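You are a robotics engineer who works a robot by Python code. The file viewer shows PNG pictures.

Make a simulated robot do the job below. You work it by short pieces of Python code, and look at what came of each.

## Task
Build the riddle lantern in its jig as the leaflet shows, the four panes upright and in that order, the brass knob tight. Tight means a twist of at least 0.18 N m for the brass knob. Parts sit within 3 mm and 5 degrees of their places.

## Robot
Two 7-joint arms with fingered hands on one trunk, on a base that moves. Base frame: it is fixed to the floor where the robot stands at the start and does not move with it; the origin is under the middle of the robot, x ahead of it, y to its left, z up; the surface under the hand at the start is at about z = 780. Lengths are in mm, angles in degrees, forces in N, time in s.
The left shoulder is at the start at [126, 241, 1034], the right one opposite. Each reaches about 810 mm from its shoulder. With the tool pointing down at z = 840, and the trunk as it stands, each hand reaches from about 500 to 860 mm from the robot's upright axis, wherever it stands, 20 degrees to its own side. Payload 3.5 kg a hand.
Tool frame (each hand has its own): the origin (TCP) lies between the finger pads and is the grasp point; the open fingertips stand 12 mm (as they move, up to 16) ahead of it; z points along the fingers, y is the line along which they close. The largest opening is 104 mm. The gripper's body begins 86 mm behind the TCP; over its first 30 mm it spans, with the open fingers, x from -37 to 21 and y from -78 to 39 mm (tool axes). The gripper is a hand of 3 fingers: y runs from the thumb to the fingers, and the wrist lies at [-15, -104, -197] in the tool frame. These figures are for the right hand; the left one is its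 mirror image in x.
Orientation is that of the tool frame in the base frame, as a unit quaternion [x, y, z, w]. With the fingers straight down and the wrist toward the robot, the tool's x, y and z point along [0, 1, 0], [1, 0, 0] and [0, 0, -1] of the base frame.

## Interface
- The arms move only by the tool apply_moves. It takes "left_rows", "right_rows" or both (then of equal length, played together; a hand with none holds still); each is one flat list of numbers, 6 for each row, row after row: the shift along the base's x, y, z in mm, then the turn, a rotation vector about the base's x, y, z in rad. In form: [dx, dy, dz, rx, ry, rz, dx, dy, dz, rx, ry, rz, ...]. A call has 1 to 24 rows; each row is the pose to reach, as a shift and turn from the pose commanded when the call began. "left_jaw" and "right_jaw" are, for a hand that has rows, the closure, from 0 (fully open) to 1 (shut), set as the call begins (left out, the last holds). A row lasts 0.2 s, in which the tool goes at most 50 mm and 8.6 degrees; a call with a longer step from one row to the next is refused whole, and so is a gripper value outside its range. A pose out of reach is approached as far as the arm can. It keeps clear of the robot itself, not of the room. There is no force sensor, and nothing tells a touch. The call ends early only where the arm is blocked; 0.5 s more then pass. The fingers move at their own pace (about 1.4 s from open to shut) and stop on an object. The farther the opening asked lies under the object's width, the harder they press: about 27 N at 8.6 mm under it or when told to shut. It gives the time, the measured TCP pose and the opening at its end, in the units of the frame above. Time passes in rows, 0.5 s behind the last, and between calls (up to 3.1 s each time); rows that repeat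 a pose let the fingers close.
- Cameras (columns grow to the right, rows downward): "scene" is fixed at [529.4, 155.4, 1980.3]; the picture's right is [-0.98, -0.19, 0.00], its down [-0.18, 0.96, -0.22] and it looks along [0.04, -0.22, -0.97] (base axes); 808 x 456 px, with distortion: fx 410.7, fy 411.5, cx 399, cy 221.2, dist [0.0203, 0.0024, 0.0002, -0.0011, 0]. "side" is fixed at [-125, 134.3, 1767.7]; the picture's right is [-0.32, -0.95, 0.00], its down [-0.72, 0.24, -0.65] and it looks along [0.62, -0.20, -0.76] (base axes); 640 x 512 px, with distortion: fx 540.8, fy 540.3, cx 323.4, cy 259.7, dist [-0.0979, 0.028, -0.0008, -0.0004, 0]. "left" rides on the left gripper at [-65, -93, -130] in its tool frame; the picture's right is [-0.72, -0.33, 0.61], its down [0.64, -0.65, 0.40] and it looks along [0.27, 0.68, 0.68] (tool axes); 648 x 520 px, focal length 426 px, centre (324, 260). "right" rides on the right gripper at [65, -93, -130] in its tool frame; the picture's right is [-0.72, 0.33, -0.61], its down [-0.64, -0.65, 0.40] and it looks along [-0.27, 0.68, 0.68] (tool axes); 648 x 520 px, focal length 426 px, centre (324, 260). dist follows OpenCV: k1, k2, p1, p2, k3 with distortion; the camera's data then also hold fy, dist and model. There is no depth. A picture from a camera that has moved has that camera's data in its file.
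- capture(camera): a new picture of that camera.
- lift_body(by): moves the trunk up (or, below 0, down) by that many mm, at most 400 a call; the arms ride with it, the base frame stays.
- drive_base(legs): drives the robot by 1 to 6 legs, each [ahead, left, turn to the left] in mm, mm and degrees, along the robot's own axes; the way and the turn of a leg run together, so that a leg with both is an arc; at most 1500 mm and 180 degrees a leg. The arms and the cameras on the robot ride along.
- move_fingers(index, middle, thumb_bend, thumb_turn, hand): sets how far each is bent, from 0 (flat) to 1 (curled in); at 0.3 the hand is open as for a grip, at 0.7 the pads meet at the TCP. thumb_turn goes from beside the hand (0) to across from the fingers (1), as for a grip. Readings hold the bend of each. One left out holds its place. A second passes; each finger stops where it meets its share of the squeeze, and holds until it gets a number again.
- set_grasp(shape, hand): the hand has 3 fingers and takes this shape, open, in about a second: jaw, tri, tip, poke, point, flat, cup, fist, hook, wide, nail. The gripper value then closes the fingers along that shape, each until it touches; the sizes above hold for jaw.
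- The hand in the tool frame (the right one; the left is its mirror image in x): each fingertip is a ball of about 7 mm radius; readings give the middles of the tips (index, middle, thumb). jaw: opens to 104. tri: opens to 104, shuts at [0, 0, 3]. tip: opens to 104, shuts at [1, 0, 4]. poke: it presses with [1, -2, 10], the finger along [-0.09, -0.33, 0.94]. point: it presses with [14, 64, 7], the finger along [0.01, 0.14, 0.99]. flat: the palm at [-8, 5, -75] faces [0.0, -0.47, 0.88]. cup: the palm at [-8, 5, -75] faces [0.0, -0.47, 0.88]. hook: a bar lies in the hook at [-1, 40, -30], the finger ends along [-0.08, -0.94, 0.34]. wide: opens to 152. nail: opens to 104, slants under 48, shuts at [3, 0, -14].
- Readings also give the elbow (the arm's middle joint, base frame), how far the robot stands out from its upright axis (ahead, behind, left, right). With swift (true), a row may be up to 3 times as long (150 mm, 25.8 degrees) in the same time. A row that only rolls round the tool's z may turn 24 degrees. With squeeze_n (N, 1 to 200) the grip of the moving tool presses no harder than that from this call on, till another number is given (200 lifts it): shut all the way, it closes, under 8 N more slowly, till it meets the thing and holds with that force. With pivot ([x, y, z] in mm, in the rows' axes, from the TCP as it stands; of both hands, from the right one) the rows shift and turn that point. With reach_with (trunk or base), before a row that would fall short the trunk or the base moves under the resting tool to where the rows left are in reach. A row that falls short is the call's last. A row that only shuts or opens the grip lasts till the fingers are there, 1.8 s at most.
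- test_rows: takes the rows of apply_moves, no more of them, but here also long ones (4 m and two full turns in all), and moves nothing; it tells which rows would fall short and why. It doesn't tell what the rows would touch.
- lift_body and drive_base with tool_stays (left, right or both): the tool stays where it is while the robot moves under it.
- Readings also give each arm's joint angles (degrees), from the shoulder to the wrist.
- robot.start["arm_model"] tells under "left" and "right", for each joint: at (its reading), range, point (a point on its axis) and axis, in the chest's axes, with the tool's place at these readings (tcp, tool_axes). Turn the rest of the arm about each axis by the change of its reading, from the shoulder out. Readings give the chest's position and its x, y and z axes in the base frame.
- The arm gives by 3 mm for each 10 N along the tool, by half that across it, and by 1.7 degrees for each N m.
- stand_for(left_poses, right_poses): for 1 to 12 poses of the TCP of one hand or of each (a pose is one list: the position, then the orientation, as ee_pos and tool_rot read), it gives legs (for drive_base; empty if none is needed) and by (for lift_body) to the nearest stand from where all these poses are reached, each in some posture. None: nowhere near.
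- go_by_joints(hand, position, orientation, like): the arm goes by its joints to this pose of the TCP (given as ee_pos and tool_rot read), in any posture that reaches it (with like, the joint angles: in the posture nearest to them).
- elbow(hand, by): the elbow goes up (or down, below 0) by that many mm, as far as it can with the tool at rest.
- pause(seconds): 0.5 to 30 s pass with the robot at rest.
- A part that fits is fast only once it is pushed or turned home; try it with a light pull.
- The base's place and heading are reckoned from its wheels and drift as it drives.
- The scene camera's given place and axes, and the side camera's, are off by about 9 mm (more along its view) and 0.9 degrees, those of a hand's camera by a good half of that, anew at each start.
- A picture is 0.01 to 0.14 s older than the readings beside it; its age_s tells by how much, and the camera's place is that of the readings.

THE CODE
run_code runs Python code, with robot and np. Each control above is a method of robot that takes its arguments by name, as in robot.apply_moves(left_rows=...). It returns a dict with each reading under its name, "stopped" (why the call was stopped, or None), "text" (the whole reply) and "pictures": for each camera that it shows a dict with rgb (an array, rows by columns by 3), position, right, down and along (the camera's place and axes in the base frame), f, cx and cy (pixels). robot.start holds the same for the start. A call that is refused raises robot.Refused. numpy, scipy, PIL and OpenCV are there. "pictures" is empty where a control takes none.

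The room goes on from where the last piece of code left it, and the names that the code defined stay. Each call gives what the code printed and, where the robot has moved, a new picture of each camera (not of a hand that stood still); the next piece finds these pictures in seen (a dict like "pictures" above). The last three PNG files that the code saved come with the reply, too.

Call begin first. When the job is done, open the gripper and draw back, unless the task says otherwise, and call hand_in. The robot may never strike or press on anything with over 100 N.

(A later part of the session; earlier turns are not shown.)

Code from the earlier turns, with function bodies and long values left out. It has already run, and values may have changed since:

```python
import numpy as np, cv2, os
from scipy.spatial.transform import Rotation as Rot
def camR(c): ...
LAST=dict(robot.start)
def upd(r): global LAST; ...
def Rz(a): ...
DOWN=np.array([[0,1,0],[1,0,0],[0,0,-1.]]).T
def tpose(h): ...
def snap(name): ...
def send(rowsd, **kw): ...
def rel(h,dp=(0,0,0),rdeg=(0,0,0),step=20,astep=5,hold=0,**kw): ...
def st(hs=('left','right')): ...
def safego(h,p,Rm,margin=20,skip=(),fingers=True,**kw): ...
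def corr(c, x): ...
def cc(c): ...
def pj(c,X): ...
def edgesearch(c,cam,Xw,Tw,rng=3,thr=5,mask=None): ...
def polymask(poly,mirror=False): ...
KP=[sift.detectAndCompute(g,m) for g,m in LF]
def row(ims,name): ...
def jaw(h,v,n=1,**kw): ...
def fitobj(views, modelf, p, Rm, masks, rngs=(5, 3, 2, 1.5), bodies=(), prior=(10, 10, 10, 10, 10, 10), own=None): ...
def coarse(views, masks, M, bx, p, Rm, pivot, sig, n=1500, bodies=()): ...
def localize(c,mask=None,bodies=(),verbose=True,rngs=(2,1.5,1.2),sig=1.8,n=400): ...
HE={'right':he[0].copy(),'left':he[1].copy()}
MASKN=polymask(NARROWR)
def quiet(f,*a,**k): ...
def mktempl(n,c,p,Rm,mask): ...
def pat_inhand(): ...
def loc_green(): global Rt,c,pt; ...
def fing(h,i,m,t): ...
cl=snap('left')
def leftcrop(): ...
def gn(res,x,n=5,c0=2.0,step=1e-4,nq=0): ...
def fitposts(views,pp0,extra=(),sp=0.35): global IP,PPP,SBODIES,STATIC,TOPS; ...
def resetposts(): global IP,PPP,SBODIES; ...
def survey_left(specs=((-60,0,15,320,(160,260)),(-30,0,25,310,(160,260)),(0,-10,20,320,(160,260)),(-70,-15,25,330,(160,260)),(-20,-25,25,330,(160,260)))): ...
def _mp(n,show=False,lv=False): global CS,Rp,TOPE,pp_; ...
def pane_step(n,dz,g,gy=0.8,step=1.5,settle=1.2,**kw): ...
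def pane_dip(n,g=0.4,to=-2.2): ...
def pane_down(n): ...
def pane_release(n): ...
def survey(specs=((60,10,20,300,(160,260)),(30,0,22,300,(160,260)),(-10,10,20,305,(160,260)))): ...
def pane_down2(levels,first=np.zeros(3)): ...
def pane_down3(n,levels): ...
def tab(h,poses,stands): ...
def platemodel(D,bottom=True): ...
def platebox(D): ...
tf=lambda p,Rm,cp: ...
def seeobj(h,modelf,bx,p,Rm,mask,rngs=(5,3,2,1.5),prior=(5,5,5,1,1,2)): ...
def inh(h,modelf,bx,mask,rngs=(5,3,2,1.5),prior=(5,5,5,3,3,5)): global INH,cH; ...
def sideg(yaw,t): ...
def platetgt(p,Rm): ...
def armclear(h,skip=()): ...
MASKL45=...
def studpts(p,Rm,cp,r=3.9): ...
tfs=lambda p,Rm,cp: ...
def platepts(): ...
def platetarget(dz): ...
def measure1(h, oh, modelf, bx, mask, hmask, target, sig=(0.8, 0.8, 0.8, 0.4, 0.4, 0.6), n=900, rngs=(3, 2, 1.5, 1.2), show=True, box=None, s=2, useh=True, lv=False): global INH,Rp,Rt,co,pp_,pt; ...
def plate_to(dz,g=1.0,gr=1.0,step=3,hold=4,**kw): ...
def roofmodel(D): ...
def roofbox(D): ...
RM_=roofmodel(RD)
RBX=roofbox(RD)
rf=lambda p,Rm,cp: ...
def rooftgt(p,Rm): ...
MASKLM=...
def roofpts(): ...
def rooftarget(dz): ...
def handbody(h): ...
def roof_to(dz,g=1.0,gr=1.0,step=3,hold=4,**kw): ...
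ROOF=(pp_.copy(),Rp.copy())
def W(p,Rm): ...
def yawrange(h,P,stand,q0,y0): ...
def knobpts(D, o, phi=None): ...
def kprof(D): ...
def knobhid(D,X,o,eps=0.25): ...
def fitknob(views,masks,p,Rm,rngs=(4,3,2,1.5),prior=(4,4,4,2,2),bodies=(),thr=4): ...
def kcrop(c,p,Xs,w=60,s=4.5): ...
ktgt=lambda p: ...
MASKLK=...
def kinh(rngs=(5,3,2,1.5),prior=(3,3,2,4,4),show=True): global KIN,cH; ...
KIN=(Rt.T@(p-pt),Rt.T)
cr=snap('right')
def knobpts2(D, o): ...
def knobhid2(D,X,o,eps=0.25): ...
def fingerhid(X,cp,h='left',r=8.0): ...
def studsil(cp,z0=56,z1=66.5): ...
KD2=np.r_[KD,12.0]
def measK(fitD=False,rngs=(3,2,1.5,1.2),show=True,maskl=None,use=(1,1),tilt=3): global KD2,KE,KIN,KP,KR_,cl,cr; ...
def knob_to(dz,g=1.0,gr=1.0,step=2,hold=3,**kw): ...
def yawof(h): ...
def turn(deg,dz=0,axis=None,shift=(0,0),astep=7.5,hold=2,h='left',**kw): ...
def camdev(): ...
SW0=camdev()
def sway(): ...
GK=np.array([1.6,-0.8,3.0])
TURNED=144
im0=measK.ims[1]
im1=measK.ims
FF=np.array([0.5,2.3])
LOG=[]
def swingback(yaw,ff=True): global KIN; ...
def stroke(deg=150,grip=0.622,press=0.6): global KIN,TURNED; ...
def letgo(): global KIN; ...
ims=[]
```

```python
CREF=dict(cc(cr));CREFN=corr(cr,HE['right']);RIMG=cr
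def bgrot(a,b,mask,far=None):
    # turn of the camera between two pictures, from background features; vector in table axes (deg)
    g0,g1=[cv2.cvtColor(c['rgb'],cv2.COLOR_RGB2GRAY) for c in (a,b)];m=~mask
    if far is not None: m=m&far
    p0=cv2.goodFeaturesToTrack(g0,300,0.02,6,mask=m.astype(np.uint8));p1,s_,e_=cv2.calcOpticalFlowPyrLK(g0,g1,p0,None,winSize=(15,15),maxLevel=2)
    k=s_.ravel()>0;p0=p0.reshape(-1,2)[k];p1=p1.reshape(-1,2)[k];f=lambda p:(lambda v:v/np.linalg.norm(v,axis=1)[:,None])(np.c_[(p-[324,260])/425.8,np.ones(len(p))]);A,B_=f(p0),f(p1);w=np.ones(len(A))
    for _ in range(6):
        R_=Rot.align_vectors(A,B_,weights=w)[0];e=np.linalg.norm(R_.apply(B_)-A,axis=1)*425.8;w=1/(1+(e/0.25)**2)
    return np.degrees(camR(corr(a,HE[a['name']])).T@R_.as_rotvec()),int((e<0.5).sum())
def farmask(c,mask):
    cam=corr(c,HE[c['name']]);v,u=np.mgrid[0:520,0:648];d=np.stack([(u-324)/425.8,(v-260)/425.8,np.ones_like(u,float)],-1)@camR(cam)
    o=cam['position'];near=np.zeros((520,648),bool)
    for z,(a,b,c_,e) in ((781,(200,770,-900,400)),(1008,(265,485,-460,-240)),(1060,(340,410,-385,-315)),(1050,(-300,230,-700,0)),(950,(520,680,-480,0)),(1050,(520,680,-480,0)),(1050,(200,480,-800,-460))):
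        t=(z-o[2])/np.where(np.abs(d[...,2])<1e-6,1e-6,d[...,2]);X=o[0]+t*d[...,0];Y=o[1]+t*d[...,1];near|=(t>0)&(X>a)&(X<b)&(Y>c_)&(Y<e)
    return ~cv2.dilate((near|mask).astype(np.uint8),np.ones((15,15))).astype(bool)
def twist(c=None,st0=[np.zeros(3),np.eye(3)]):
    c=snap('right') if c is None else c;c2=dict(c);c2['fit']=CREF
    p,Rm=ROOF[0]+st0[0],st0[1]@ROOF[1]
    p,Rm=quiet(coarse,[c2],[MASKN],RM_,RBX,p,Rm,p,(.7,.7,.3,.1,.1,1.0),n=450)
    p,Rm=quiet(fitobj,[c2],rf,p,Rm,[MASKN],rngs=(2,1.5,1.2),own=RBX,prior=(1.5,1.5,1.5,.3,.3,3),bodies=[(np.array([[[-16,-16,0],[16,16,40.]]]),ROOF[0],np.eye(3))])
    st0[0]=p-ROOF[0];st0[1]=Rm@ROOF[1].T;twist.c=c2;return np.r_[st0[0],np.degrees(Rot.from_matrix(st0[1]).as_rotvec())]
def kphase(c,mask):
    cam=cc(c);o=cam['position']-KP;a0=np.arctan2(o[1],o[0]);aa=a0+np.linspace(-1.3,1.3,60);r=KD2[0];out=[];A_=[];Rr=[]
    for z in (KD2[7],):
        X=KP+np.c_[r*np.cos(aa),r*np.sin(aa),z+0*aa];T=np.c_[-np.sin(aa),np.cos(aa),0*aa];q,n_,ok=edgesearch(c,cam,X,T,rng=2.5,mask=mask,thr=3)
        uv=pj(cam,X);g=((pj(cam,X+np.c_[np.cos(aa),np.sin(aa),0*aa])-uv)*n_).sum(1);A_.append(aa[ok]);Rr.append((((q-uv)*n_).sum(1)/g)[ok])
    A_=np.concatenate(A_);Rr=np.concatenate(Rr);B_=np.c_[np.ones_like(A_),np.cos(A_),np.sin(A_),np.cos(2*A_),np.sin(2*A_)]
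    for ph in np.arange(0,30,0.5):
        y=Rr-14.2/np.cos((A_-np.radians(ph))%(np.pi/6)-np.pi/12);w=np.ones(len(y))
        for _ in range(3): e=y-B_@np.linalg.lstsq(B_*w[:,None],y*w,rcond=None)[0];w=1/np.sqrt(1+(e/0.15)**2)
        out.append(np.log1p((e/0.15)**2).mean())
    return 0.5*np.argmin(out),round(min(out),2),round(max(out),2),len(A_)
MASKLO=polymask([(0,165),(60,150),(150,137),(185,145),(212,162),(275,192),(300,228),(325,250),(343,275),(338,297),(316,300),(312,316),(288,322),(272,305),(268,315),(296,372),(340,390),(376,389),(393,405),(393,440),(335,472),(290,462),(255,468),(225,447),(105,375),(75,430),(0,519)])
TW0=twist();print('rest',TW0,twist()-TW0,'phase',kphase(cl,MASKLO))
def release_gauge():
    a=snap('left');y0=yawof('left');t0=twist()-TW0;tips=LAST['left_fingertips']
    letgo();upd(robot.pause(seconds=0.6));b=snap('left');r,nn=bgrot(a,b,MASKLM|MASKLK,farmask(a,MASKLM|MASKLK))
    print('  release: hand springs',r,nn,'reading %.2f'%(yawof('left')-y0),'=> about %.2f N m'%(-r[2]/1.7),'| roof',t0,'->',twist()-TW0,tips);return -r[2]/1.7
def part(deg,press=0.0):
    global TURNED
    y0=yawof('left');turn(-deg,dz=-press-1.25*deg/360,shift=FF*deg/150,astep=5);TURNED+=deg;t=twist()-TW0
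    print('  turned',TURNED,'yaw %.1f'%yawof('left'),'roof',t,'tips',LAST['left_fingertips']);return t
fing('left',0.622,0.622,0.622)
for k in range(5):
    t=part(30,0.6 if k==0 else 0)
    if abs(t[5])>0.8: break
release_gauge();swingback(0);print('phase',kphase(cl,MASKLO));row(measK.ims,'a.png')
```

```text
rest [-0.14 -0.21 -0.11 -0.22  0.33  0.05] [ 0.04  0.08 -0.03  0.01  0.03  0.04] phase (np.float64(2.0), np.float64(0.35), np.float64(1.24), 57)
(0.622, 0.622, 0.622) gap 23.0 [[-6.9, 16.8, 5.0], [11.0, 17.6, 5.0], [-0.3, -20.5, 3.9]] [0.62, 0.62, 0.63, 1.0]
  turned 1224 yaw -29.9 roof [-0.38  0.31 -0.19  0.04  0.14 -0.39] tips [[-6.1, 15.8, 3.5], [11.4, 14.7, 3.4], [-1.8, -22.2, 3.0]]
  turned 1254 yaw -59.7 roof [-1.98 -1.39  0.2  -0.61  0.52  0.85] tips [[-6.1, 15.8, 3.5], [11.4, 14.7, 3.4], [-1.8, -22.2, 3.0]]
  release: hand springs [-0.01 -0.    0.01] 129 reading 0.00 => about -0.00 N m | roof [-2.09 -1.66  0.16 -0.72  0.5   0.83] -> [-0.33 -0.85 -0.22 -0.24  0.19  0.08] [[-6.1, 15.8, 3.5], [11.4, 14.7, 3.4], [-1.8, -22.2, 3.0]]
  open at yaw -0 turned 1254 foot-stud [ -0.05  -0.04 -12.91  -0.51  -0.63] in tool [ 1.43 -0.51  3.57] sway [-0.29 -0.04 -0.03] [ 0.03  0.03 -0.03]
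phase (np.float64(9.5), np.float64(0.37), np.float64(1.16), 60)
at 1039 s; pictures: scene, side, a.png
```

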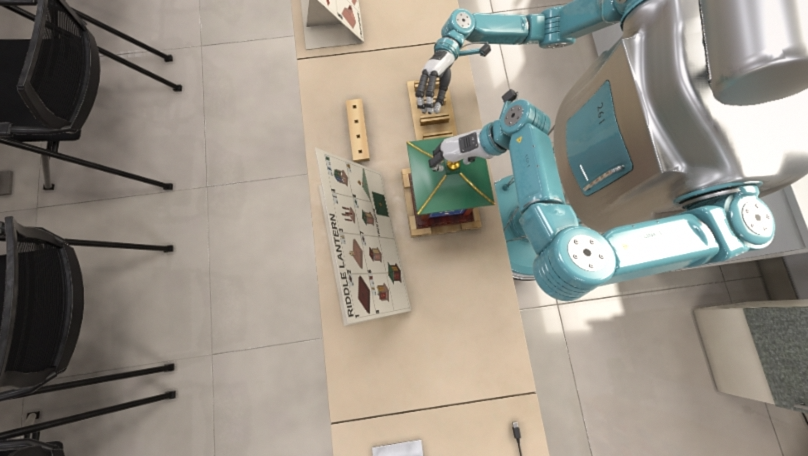

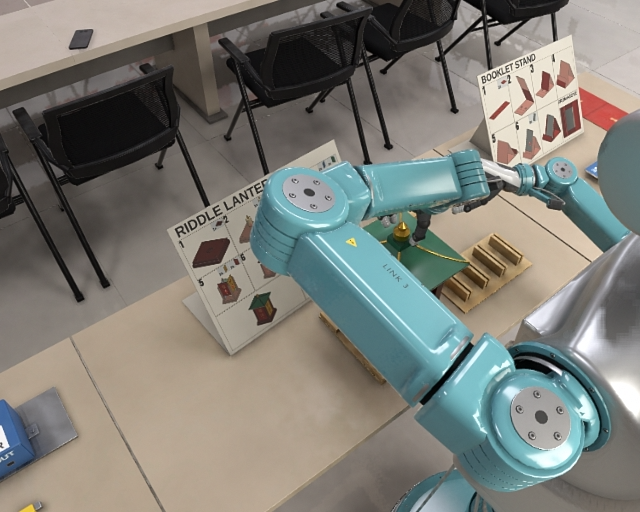

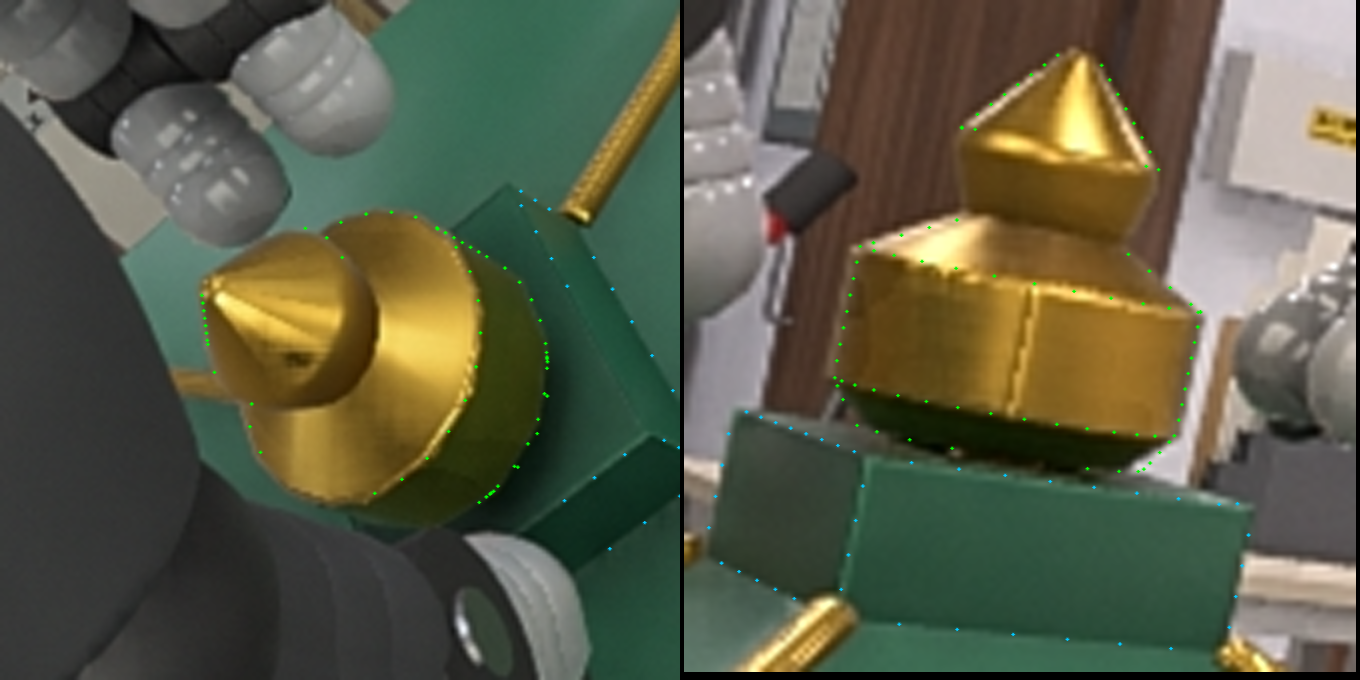

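```python
OBS_R6=(np.array([352.45,-552,1062.]),Rot.from_euler('xyz',[39.41,3.09,40.38],degrees=True).as_matrix()@DOWN)
p_,R_=tpose('right');print(safego('right',p_+[0,-35,10],R_,margin=25) and safego('right',*OBS_R6,margin=28,hold=3))
cr=snap('right');localize(cr,MASKN);CREF=dict(cc(cr));RIMG=cr;SW0=camdev()
twist.__defaults__[1][0]=np.zeros(3);twist.__defaults__[1][1]=np.eye(3)
TW0=twist();print('rest',TW0,twist()-TW0);measK(show=False,maskl=MASKL45,tilt=0.5);print('phase',kphase(cl,MASKLO))
def strokeP(n,deg,grip=0.622,lim=1.0):
    fing('left',grip,grip,grip)
    for k in range(n):
        t=part(deg,0.6 if k==0 else 0)
        if abs(t[5])>lim: print('roof turns');return False
    return True
strokeP(5,30);release_gauge();swingback(0);print('phase',kphase(cl,MASKLO));row(measK.ims,'a.png')
```

```text
True
 loc right n 256 of 283 inl 220 dev [ 2.29 -1.03 -0.5 ] [-0.1   0.25 -0.  ]
rest [ 0.02 -0.05  0.03 -0.01  0.07 -0.09] [-0.02 -0.02  0.01  0.   -0.01 -0.  ]
1043 foot-stud [  0.05   0.14 -13.1 ] axis [-0.54 -1.14] in tool [ 1.59 -0.36  3.53] [-1.27 -0.53] n [59, 86, 55, 241] inl 0.88 sd [0.09 0.1  0.09 0.21 0.22]
phase (np.float64(10.0), np.float64(0.43), np.float64(1.24), 60)
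(0.622, 0.622, 0.622) gap 23.0 [[-5.5, 16.4, 4.8], [11.5, 17.2, 4.2], [0.1, -20.5, 5.1]] [0.62, 0.62, 0.62, 1.0]
  turned 1284 yaw -30.4 roof [-1.25 -0.53 -0.05 -0.01 -0.1  -0.56] tips [[-6.8, 15.9, 3.7], [11.3, 15.5, 1.9], [-1.0, -21.9, 2.7]]
  turned 1314 yaw -60.1 roof [-0.37 -0.22  0.07 -0.01 -0.07 -0.41] tips [[-6.8, 15.9, 3.7], [11.3, 15.5, 1.9], [-1.6, -21.8, 3.3]]
  turned 1344 yaw -90.2 roof [-0.15  0.66 -0.03  0.01 -0.07 -0.55] tips [[-6.8, 15.9, 3.7], [11.3, 15.5, 1.9], [-1.6, -21.8, 3.3]]
  turned 1374 yaw -120.1 roof [ 0.74  2.17  0.05  0.04  0.04 -0.42] tips [[-6.8, 15.9, 3.7], [11.3, 15.5, 1.9], [-1.6, -21.8, 3.3]]
  turned 1404 yaw -150.3 roof [ 1.32  2.29  0.19  0.06  0.08 -0.65] tips [[-6.8, 15.9, 3.7], [11.3, 15.5, 1.9], [-1.6, -21.8, 3.3]]
  release: hand springs [ 0.03 -0.01  0.02] 105 reading 0.00 => about -0.01 N m | roof [ 1.34  2.27  0.21  0.05  0.09 -0.65] -> [ 0.39 -0.13 -0.01  0.02  0.   -0.08] [[-6.8, 15.9, 3.7], [11.3, 15.5, 1.9], [-1.6, -21.8, 3.3]]
  open at yaw 0 turned 1404 foot-stud [  0.01   0.18 -13.55  -0.42  -1.12] in tool [ 1.58 -0.46  2.65] sway [-0.13  0.27  1.25] [ 0.08  0.03 -0.01]
phase (np.float64(17.5), np.float64(0.63), np.float64(0.98), 60)
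at 1059 s; pictures: scene, right, side, a.png
```

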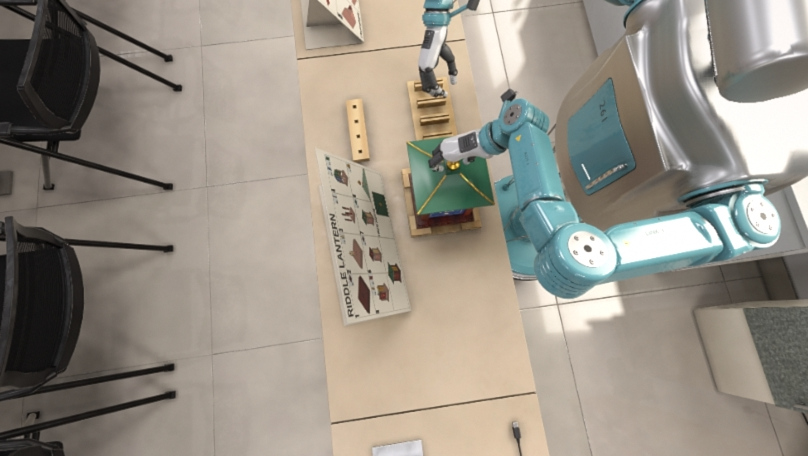

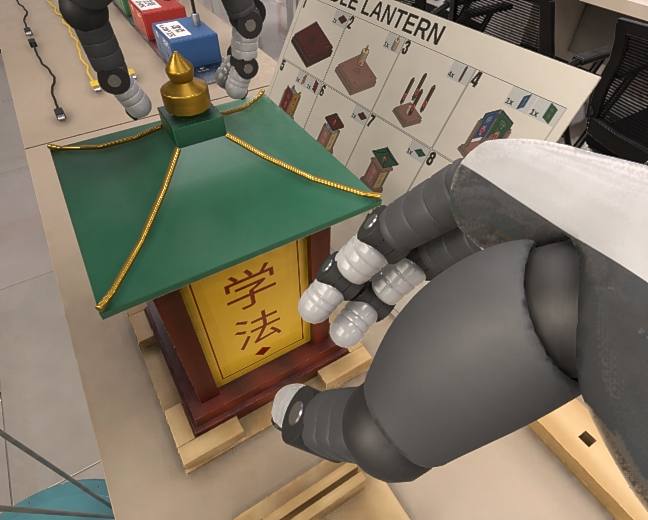

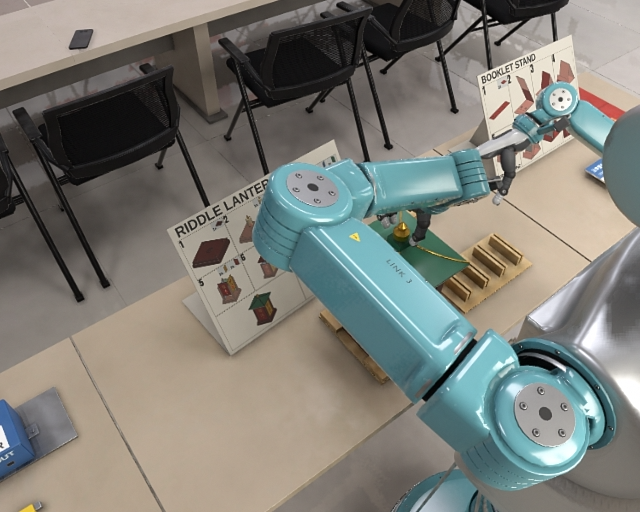

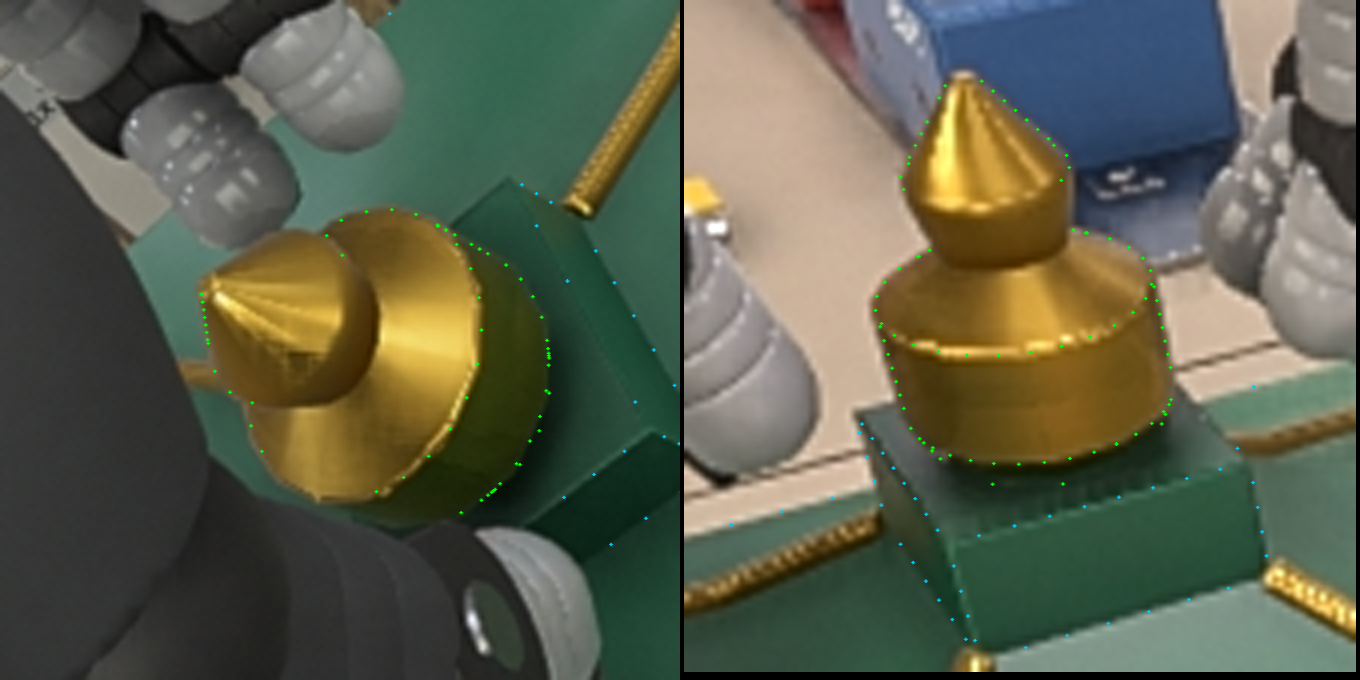

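```python
FF=np.array([0.0,0.9])
ok=strokeP(7,20,lim=1.2)
if ok: release_gauge();swingback(0);print('phase',kphase(cl,MASKLO));row(measK.ims,'a.png')
```

```text
(0.622, 0.622, 0.622) gap 22.4 [[-5.6, 18.0, 4.4], [10.1, 17.6, 5.2], [-0.6, -18.5, 4.2]] [0.62, 0.61, 0.63, 1.0]
  turned 1424 yaw -19.9 roof [-1.07  0.57  0.27 -0.05 -0.01 -0.64] tips [[-5.4, 15.3, 3.4], [11.1, 15.7, 3.4], [0.1, -22.1, 2.5]]
  turned 1444 yaw -40.0 roof [-0.05  0.55  0.01 -0.02 -0.03 -0.57] tips [[-5.4, 15.3, 3.4], [11.1, 15.7, 3.4], [-1.4, -21.8, 4.0]]
  turned 1464 yaw -60.1 roof [ 0.6   1.19  0.18  0.1  -0.06 -0.5 ] tips [[-5.4, 15.3, 3.4], [11.1, 15.7, 3.4], [-1.4, -21.8, 4.0]]
  turned 1484 yaw -79.8 roof [ 1.2   1.6   0.05  0.05  0.05 -0.62] tips [[-5.4, 15.3, 3.4], [11.1, 15.7, 3.4], [-1.4, -21.8, 4.0]]
  turned 1504 yaw -99.9 roof [ 1.74  0.87  0.18  0.07  0.02 -0.71] tips [[-5.4, 15.3, 3.4], [11.1, 15.7, 3.4], [-1.4, -21.8, 4.0]]
  turned 1524 yaw -120.1 roof [ 2.8   0.43  0.18  0.09  0.05 -0.74] tips [[-5.4, 15.3, 3.4], [11.1, 15.7, 3.4], [-1.4, -21.8, 4.0]]
  turned 1544 yaw -139.9 roof [ 2.91 -0.43  0.11  0.09  0.03 -0.49] tips [[-5.4, 15.3, 3.4], [11.1, 15.7, 3.4], [-1.4, -21.8, 4.0]]
  release: hand springs [ 0.04 -0.    0.07] 185 reading -0.00 => about -0.04 N m | roof [ 2.92 -0.45  0.13  0.08  0.05 -0.49] -> [ 0.82 -0.15  0.02  0.02  0.06 -0.1 ] [[-5.4, 15.3, 3.4], [11.1, 15.7, 3.4], [-1.4, -21.8, 4.0]]
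  open at yaw -0 turned 1544 foot-stud [ -0.18   0.28 -14.12  -0.01  -1.18] in tool [ 1.59 -0.72  2.69] sway [1.31 0.03 0.03] [ 0.1   0.07 -0.12]
phase (np.float64(28.5), np.float64(0.55), np.float64(1.26), 59)
at 1076 s; pictures: scene, side, a.png
```

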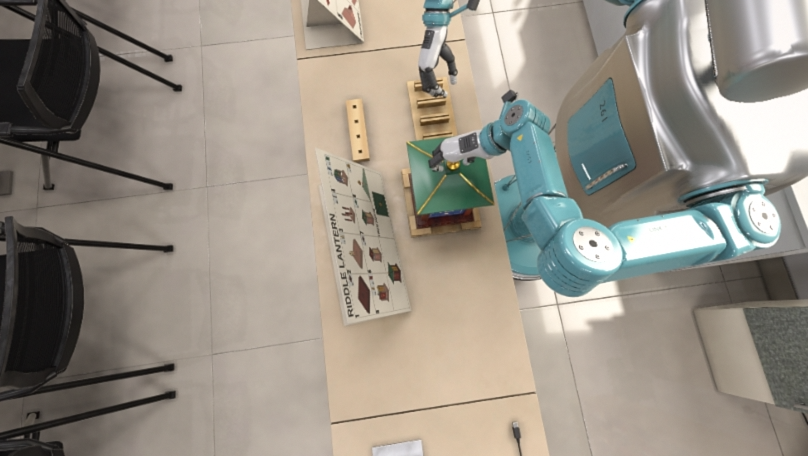

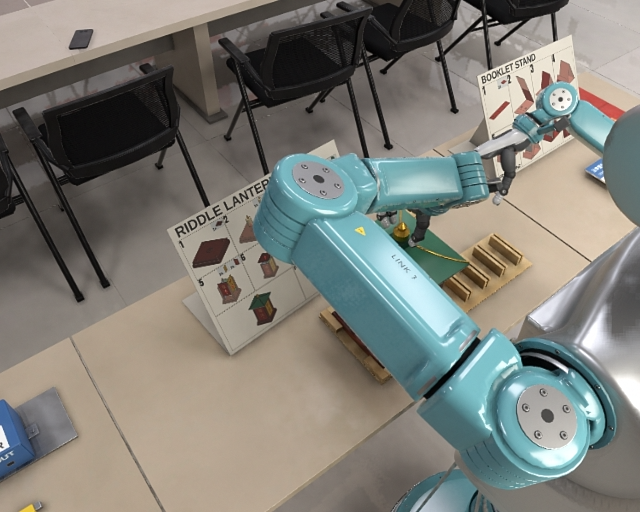

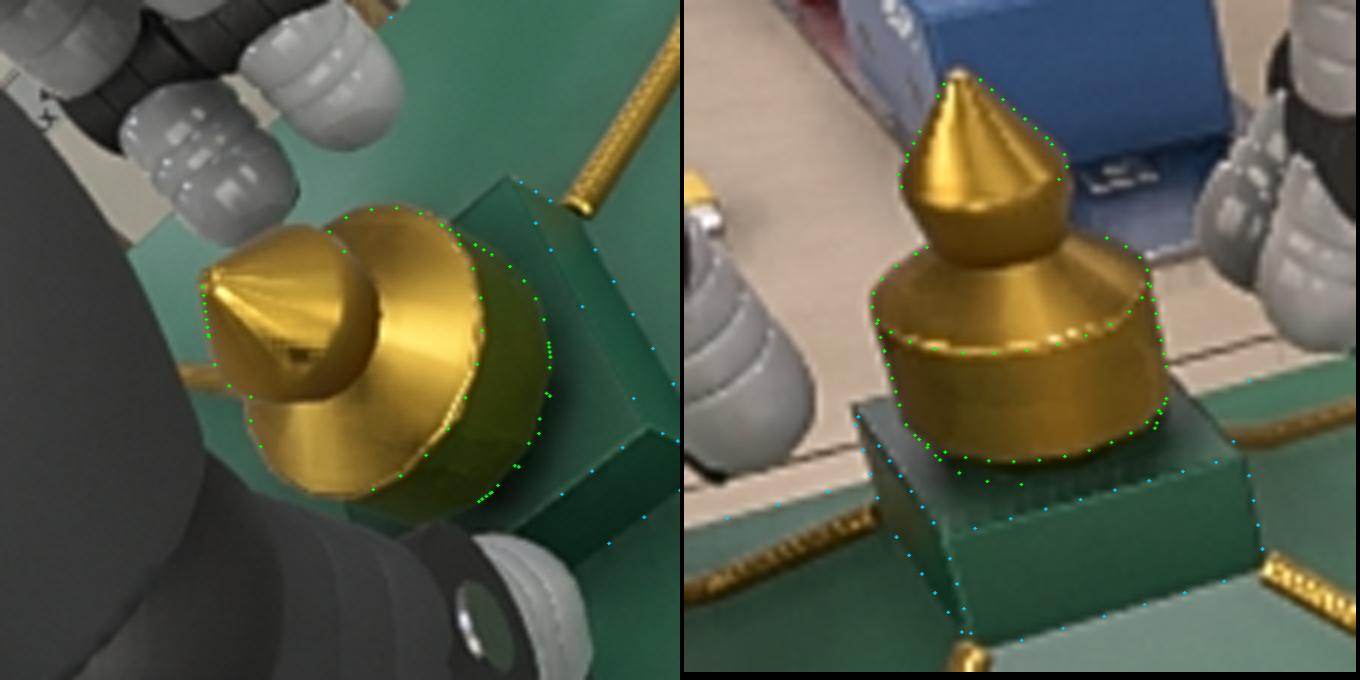

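```python
FF=np.array([-1.8,1.0])
ok=strokeP(9,15,lim=1.2)
if ok: release_gauge();swingback(0);print('phase',kphase(cl,MASKLO));row(measK.ims,'a.png')
```

```text
(0.622, 0.622, 0.622) gap 22.4 [[-5.9, 17.0, 3.9], [11.5, 16.9, 3.9], [0.1, -20.3, 3.5]] [0.63, 0.62, 0.61, 1.0]
  turned 1559 yaw -15.1 roof [ 0.63  0.16 -0.3   0.02  0.07 -0.48] tips [[-5.9, 17.0, 3.9], [11.3, 16.1, 4.5], [-2.1, -19.6, 3.5]]
  turned 1574 yaw -30.0 roof [ 0.84  0.06 -0.06  0.03  0.01 -0.66] tips [[-5.9, 17.0, 3.9], [11.3, 16.1, 4.5], [-2.1, -19.6, 3.5]]
  turned 1589 yaw -45.0 roof [ 0.59  0.03  0.1   0.02 -0.03 -0.91] tips [[-5.9, 17.0, 3.9], [11.3, 16.1, 4.5], [-3.0, -19.6, 2.3]]
  turned 1604 yaw -59.9 roof [ 4.6   0.73  0.32  0.21 -0.21 -1.33] tips [[-8.0, 17.1, 4.7], [10.3, 22.7, 4.2], [1.5, -18.5, 2.5]]
roof turns
at 1082 s; pictures: scene, left, side
```

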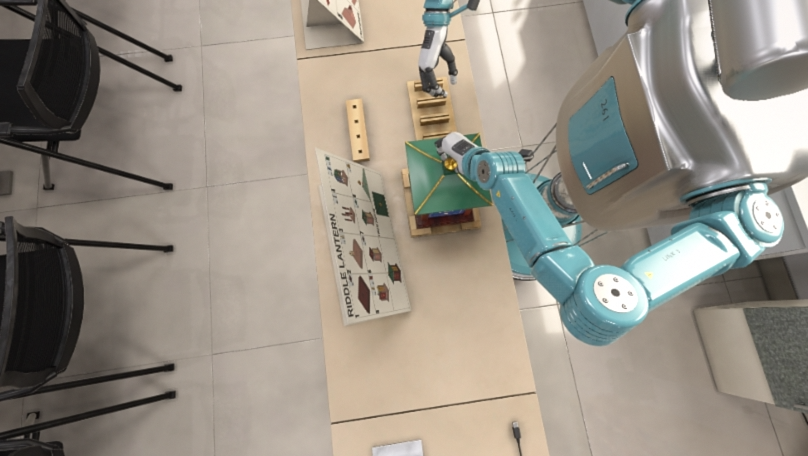

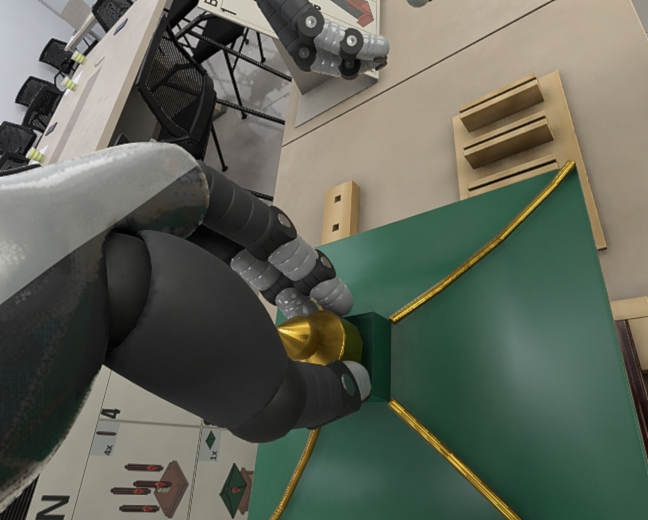

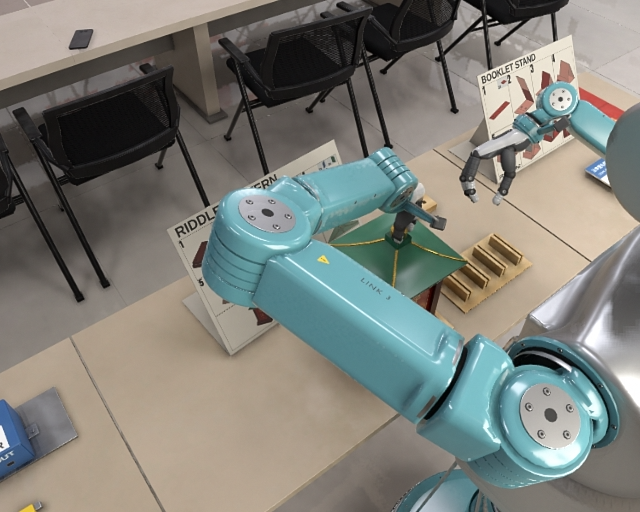

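```python
KIN=(KIN[0]+[4,2,0],KIN[1]);a=snap('left');y0=yawof('left');p0_=tpose('left')[0]
quiet(fing,'left',0.52,0.52,0.52);upd(robot.pause(seconds=0.6));b=snap('left');print(bgrot(a,b,MASKLM|MASKLK,farmask(a,MASKLM|MASKLK)),yawof('left')-y0,tpose('left')[0]-p0_,twist()-TW0)
KIN=(GK-tpose('left')[1].T@[0,0,12],tpose('left')[1].T);measK(maskl=MASKL45,tilt=0.5,rngs=(6,4,3,2,1.5,1.2));print('phase',kphase(cl,MASKLO));st()
```

```text
(array([-0.01, -0.04, -0.02]), 134) 0.0 [ 0.66 -0.22 -1.9 ] [ 0.32 -0.12 -0.12  0.03 -0.05 -0.06]
1084 foot-stud [ -0.35   0.4  -14.33] axis [ 0.28 -1.06] in tool [ 0.78 -0.56  2.49] [-0.18  1.2 ] n [61, 63, 66, 231] inl 0.89 sd [0.08 0.11 0.08 0.24 0.2 ]
phase (np.float64(11.5), np.float64(0.09), np.float64(1.14), 60)
left T [ 371.93 -351.61 1072.9 ] rpy [  0.01  -0.26 -59.93] gap 46.8 q [108.6, 24.0, -113.5, 107.8, 78.6, -35.7, 31.4] elb [ 255.49   -0.64 1364.  ]
right T [ 353.13 -552.61 1060.8 ] rpy [39.12  2.97 40.05] gap 26.9 q [32.5, 47.1, -18.7, 99.6, 96.0, -82.3, 1.1] elb [ 109.53 -798.35 1127.9 ]
at 1084 s; pictures: scene, left, side, a.png
```

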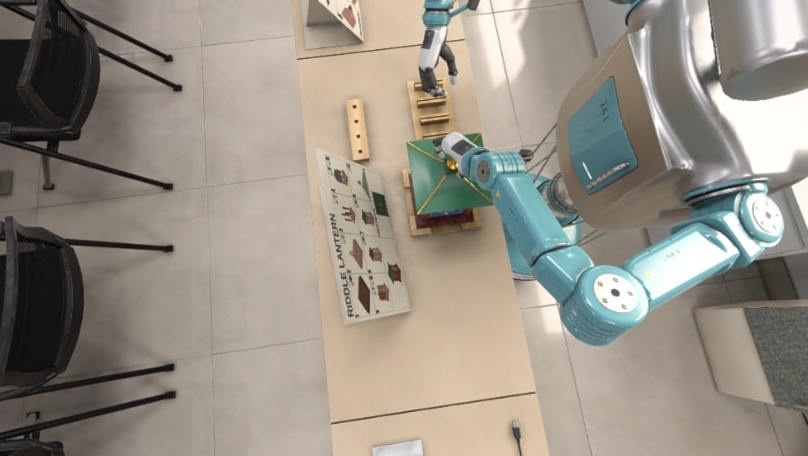

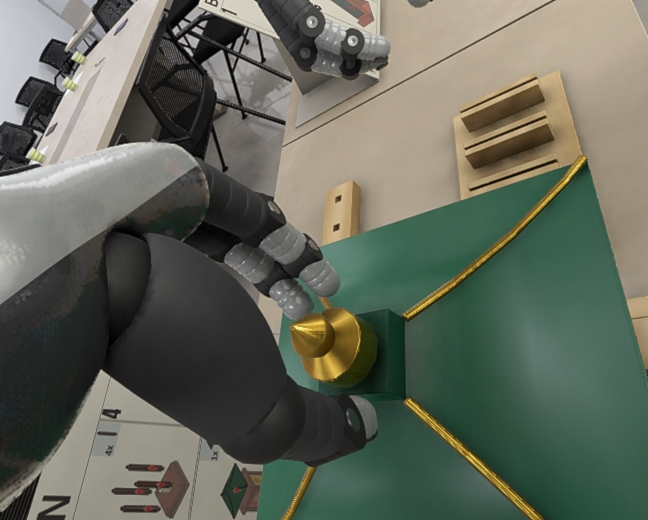

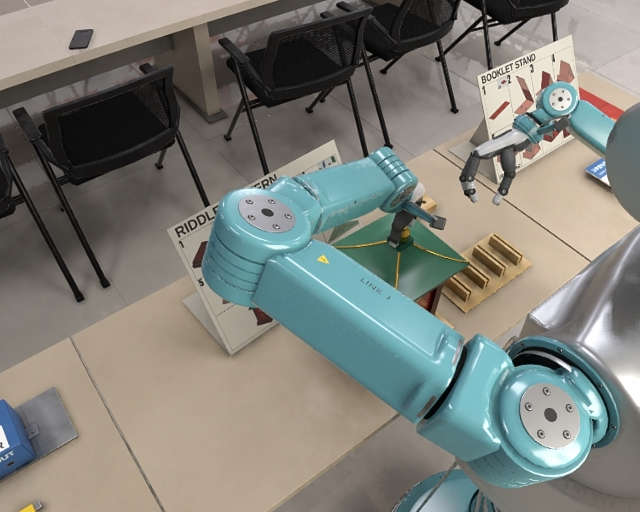

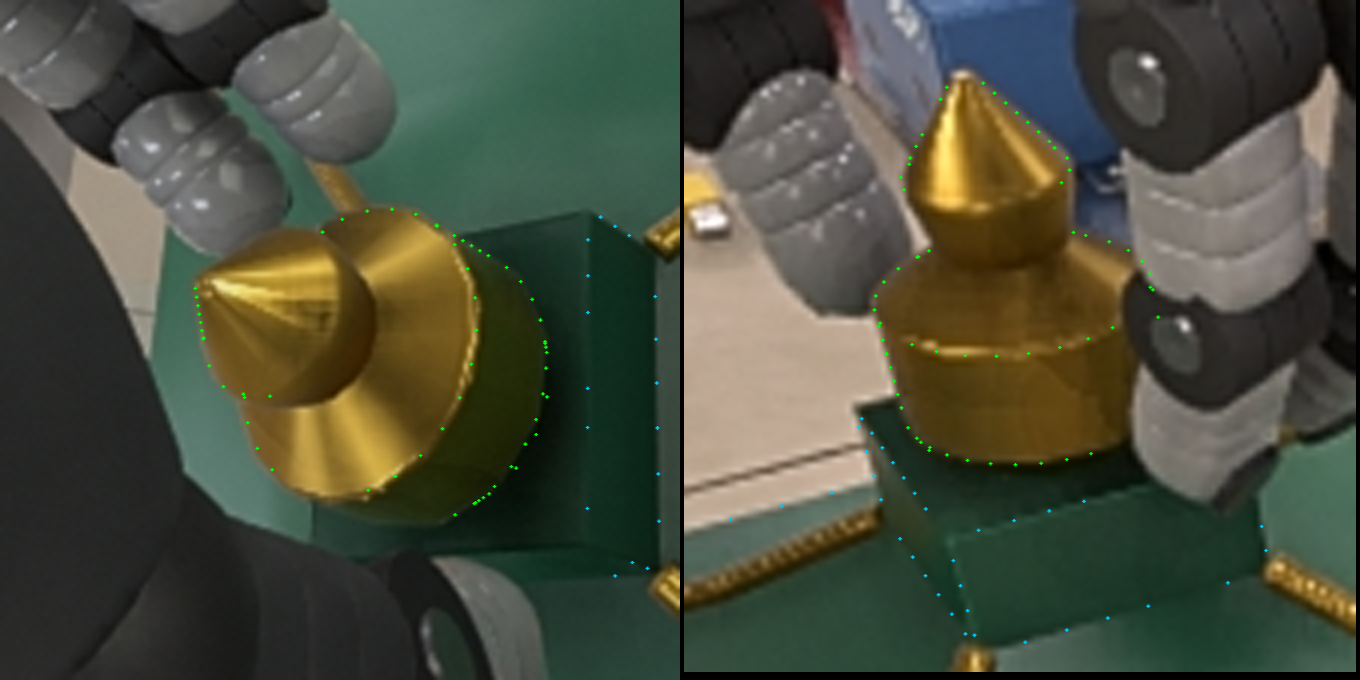

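```python
def gstate(tag=''):
    t=twist()-TW0;print(tag,'yaw %.2f'%yawof('left'),'tcp',tpose('left')[0],'roof',t,'tips',LAST['left_fingertips'],'gap',LAST['left_finger_gap']);return t
pt,Rt=tpose('left');e=Rt@(KIN[0]+KIN[1]@[0,0,12]-[1.2,-0.6,2.6]);KAX=pt+Rt@(KIN[0]+KIN[1]@[0,0,12]);print(e)
fing('left',0.585,0.585,0.585)
quiet(jaw,'left',1,n=5,squeeze_n=12);gstate('12 N')
quiet(jaw,'left',1,n=5,squeeze_n=200);t=gstate('full')
Y0=yawof('left')
for k in range(6):
    turn(-5,axis=KAX,astep=1.7,hold=1,dz=-0.4 if k==0 else 0);t=gstate('-%d'%(5*k+5))
    if abs(t[5])>3 or np.hypot(*t[:2])>4: print('stop');break
c=snap('left');row([cv2.resize(c['rgb'][260:440,240:420],None,fx=4,fy=4,interpolation=cv2.INTER_CUBIC),cv2.resize(twist.c['rgb'][0:480,20:400],None,fx=1.7,fy=1.7,interpolation=cv2.INTER_CUBIC)],'a.png')
```

```text
[-0.35 -0.25  0.11]
(0.585, 0.585, 0.585) gap 32.0 [[-6.3, 22.2, 3.9], [11.0, 23.1, 3.8], [4.8, -23.1, 2.6]] [0.58, 0.58, 0.57, 1.0]
12 N yaw -59.93 tcp [ 372.53 -350.75 1073.5 ] roof [-0.06 -0.75 -0.14  0.07 -0.05  0.06] tips [[-6.2, 17.8, 4.0], [10.8, 16.5, 4.2], [1.4, -18.8, 3.6]] gap 20.5
full yaw -59.93 tcp [ 372.56 -350.66 1073.5 ] roof [-0.31 -1.2  -0.04  0.02 -0.07 -0.23] tips [[-7.1, 16.9, 4.3], [10.9, 15.0, 2.9], [1.1, -17.0, 3.5]] gap 18.0
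-5 yaw -64.81 tcp [ 372.44 -350.41 1073.5 ] roof [-0.94 -1.11 -0.01 -0.01 -0.1  -0.81] tips [[-5.8, 16.3, 3.9], [11.2, 13.8, 3.5], [-1.8, -18.2, 2.5]] gap 17.5
-10 yaw -69.81 tcp [ 372.18 -350.53 1073.3 ] roof [-0.84 -1.27 -0.08  0.   -0.12 -0.82] tips [[-1.9, 17.8, 4.7], [11.8, 13.7, 2.8], [-1.8, -18.2, 2.5]] gap 18.5
-15 yaw -74.41 tcp [ 372.75 -351.04 1073.5 ] roof [-0.86 -2.07  0.05  0.04 -0.11 -1.14] tips [[-7.1, 17.2, 3.6], [10.9, 14.9, 3.7], [0.1, -18.3, 3.2]] gap 17.3
-20 yaw -79.64 tcp [ 372.53 -350.44 1073.4 ] roof [-1.07 -1.41 -0.06  0.01 -0.12 -1.24] tips [[-7.1, 17.2, 3.6], [10.9, 14.9, 3.7], [0.1, -18.3, 3.2]] gap 17.3
-25 yaw -84.59 tcp [ 372.12 -350.72 1073.4 ] roof [-1.69 -1.65  0.08 -0.01 -0.16 -1.26] tips [[-7.1, 17.2, 3.6], [10.9, 14.9, 3.7], [0.1, -18.3, 3.2]] gap 17.1
-30 yaw -89.37 tcp [ 372.4  -351.13 1072.7 ] roof [-2.22 -1.79  0.17 -0.01 -0.14 -1.25] tips [[-7.1, 17.2, 3.6], [10.9, 14.9, 3.7], [0.1, -18.3, 3.2]] gap 17.1
at 1095 s; pictures: scene, left, side, a.png
```

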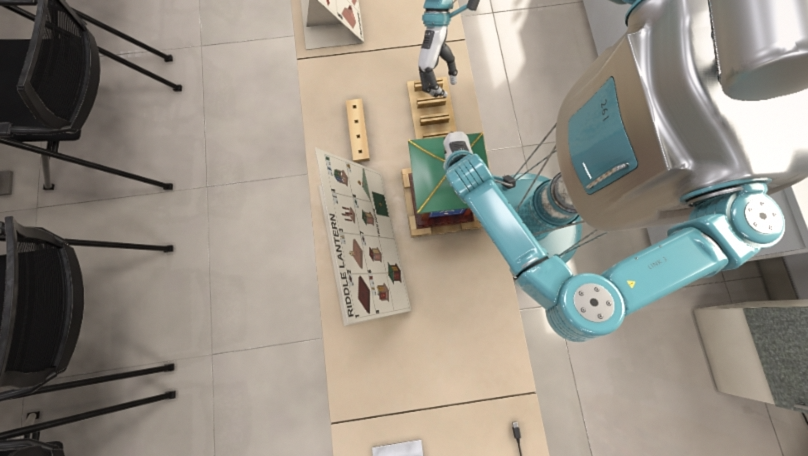

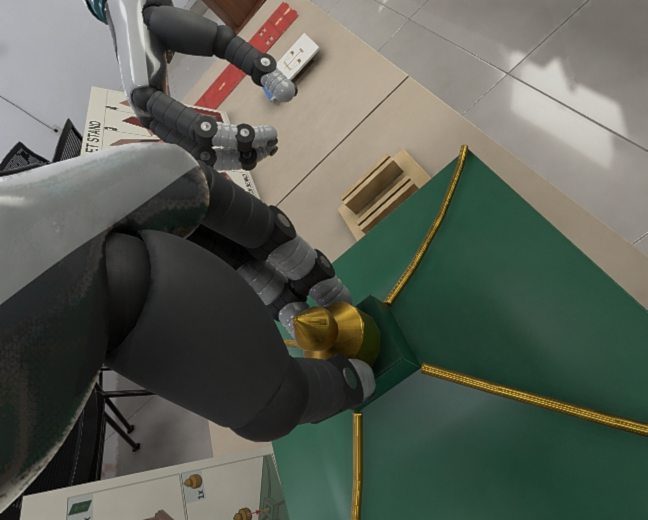

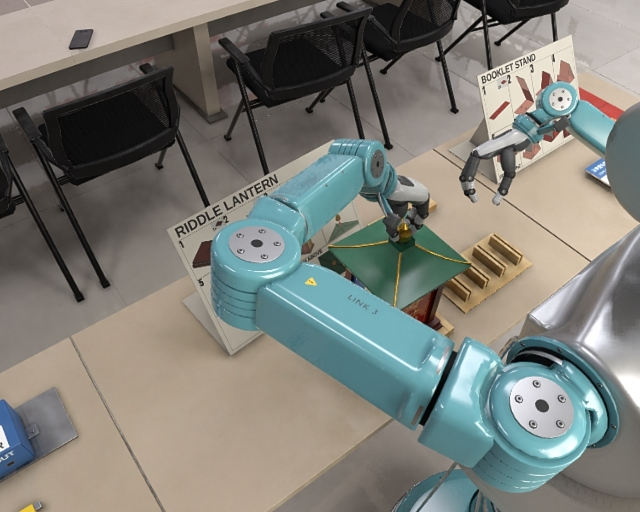

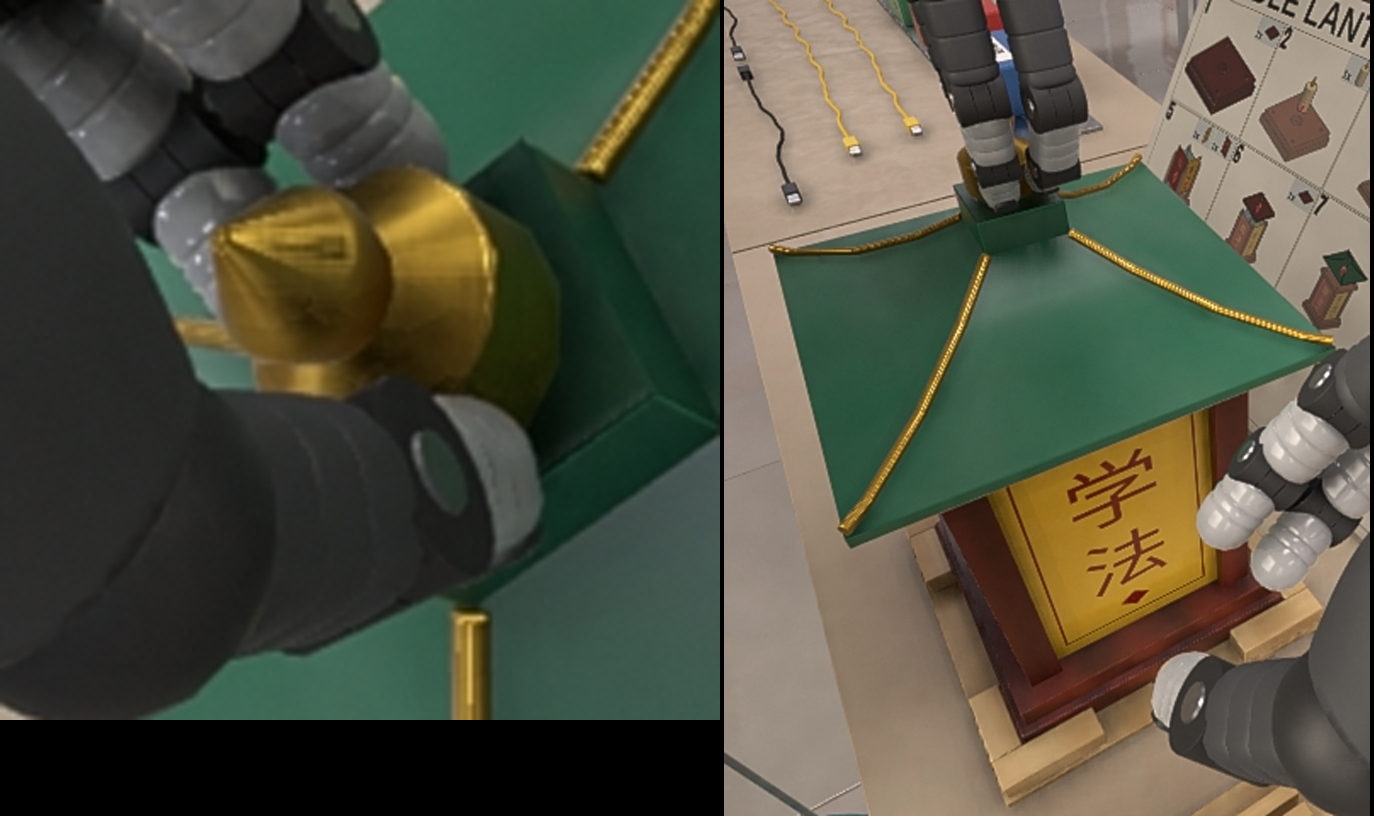

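```python
def relgauge():
    global KIN
    a=snap('left');y0=yawof('left');p0_=tpose('left')[0];t0=twist()-TW0
    quiet(fing,'left',0.52,0.52,0.52);upd(robot.pause(seconds=0.8));b=snap('left');r,nn=bgrot(a,b,MASKLM|MASKLK,farmask(a,MASKLM|MASKLK))
    print('spring',r,nn,'reading %.2f'%(yawof('left')-y0),tpose('left')[0]-p0_,'=> %.2f N m'%(-r[2]/1.7),'roof',t0,'->',twist()-TW0)
    KIN=(GK-tpose('left')[1].T@[0,0,12],tpose('left')[1].T);measK(maskl=MASKL45,tilt=0.5,rngs=(6,4,3,2,1.5,1.2));print('phase',kphase(cl,MASKLO))
relgauge()
```

```text
spring [ 0.29 -0.07 -0.36] 35 reading -0.58 [-0.06  0.13  0.1 ] => 0.21 N m roof [-2.22 -1.8   0.17 -0.   -0.15 -1.25] -> [ 0.31 -0.26 -0.13  0.03 -0.02 -0.37]
1097 foot-stud [ -0.31   0.27 -13.81] axis [-0.6   0.67] in tool [ 0.58 -0.97  1.72] [-0.58 -0.53] n [60, 36, 58, 229] inl 0.81 sd [0.08 0.11 0.09 0.28 0.21]
phase (np.float64(16.5), np.float64(0.12), np.float64(1.25), 60)
at 1097 s; pictures: scene, left, side, a.png
```

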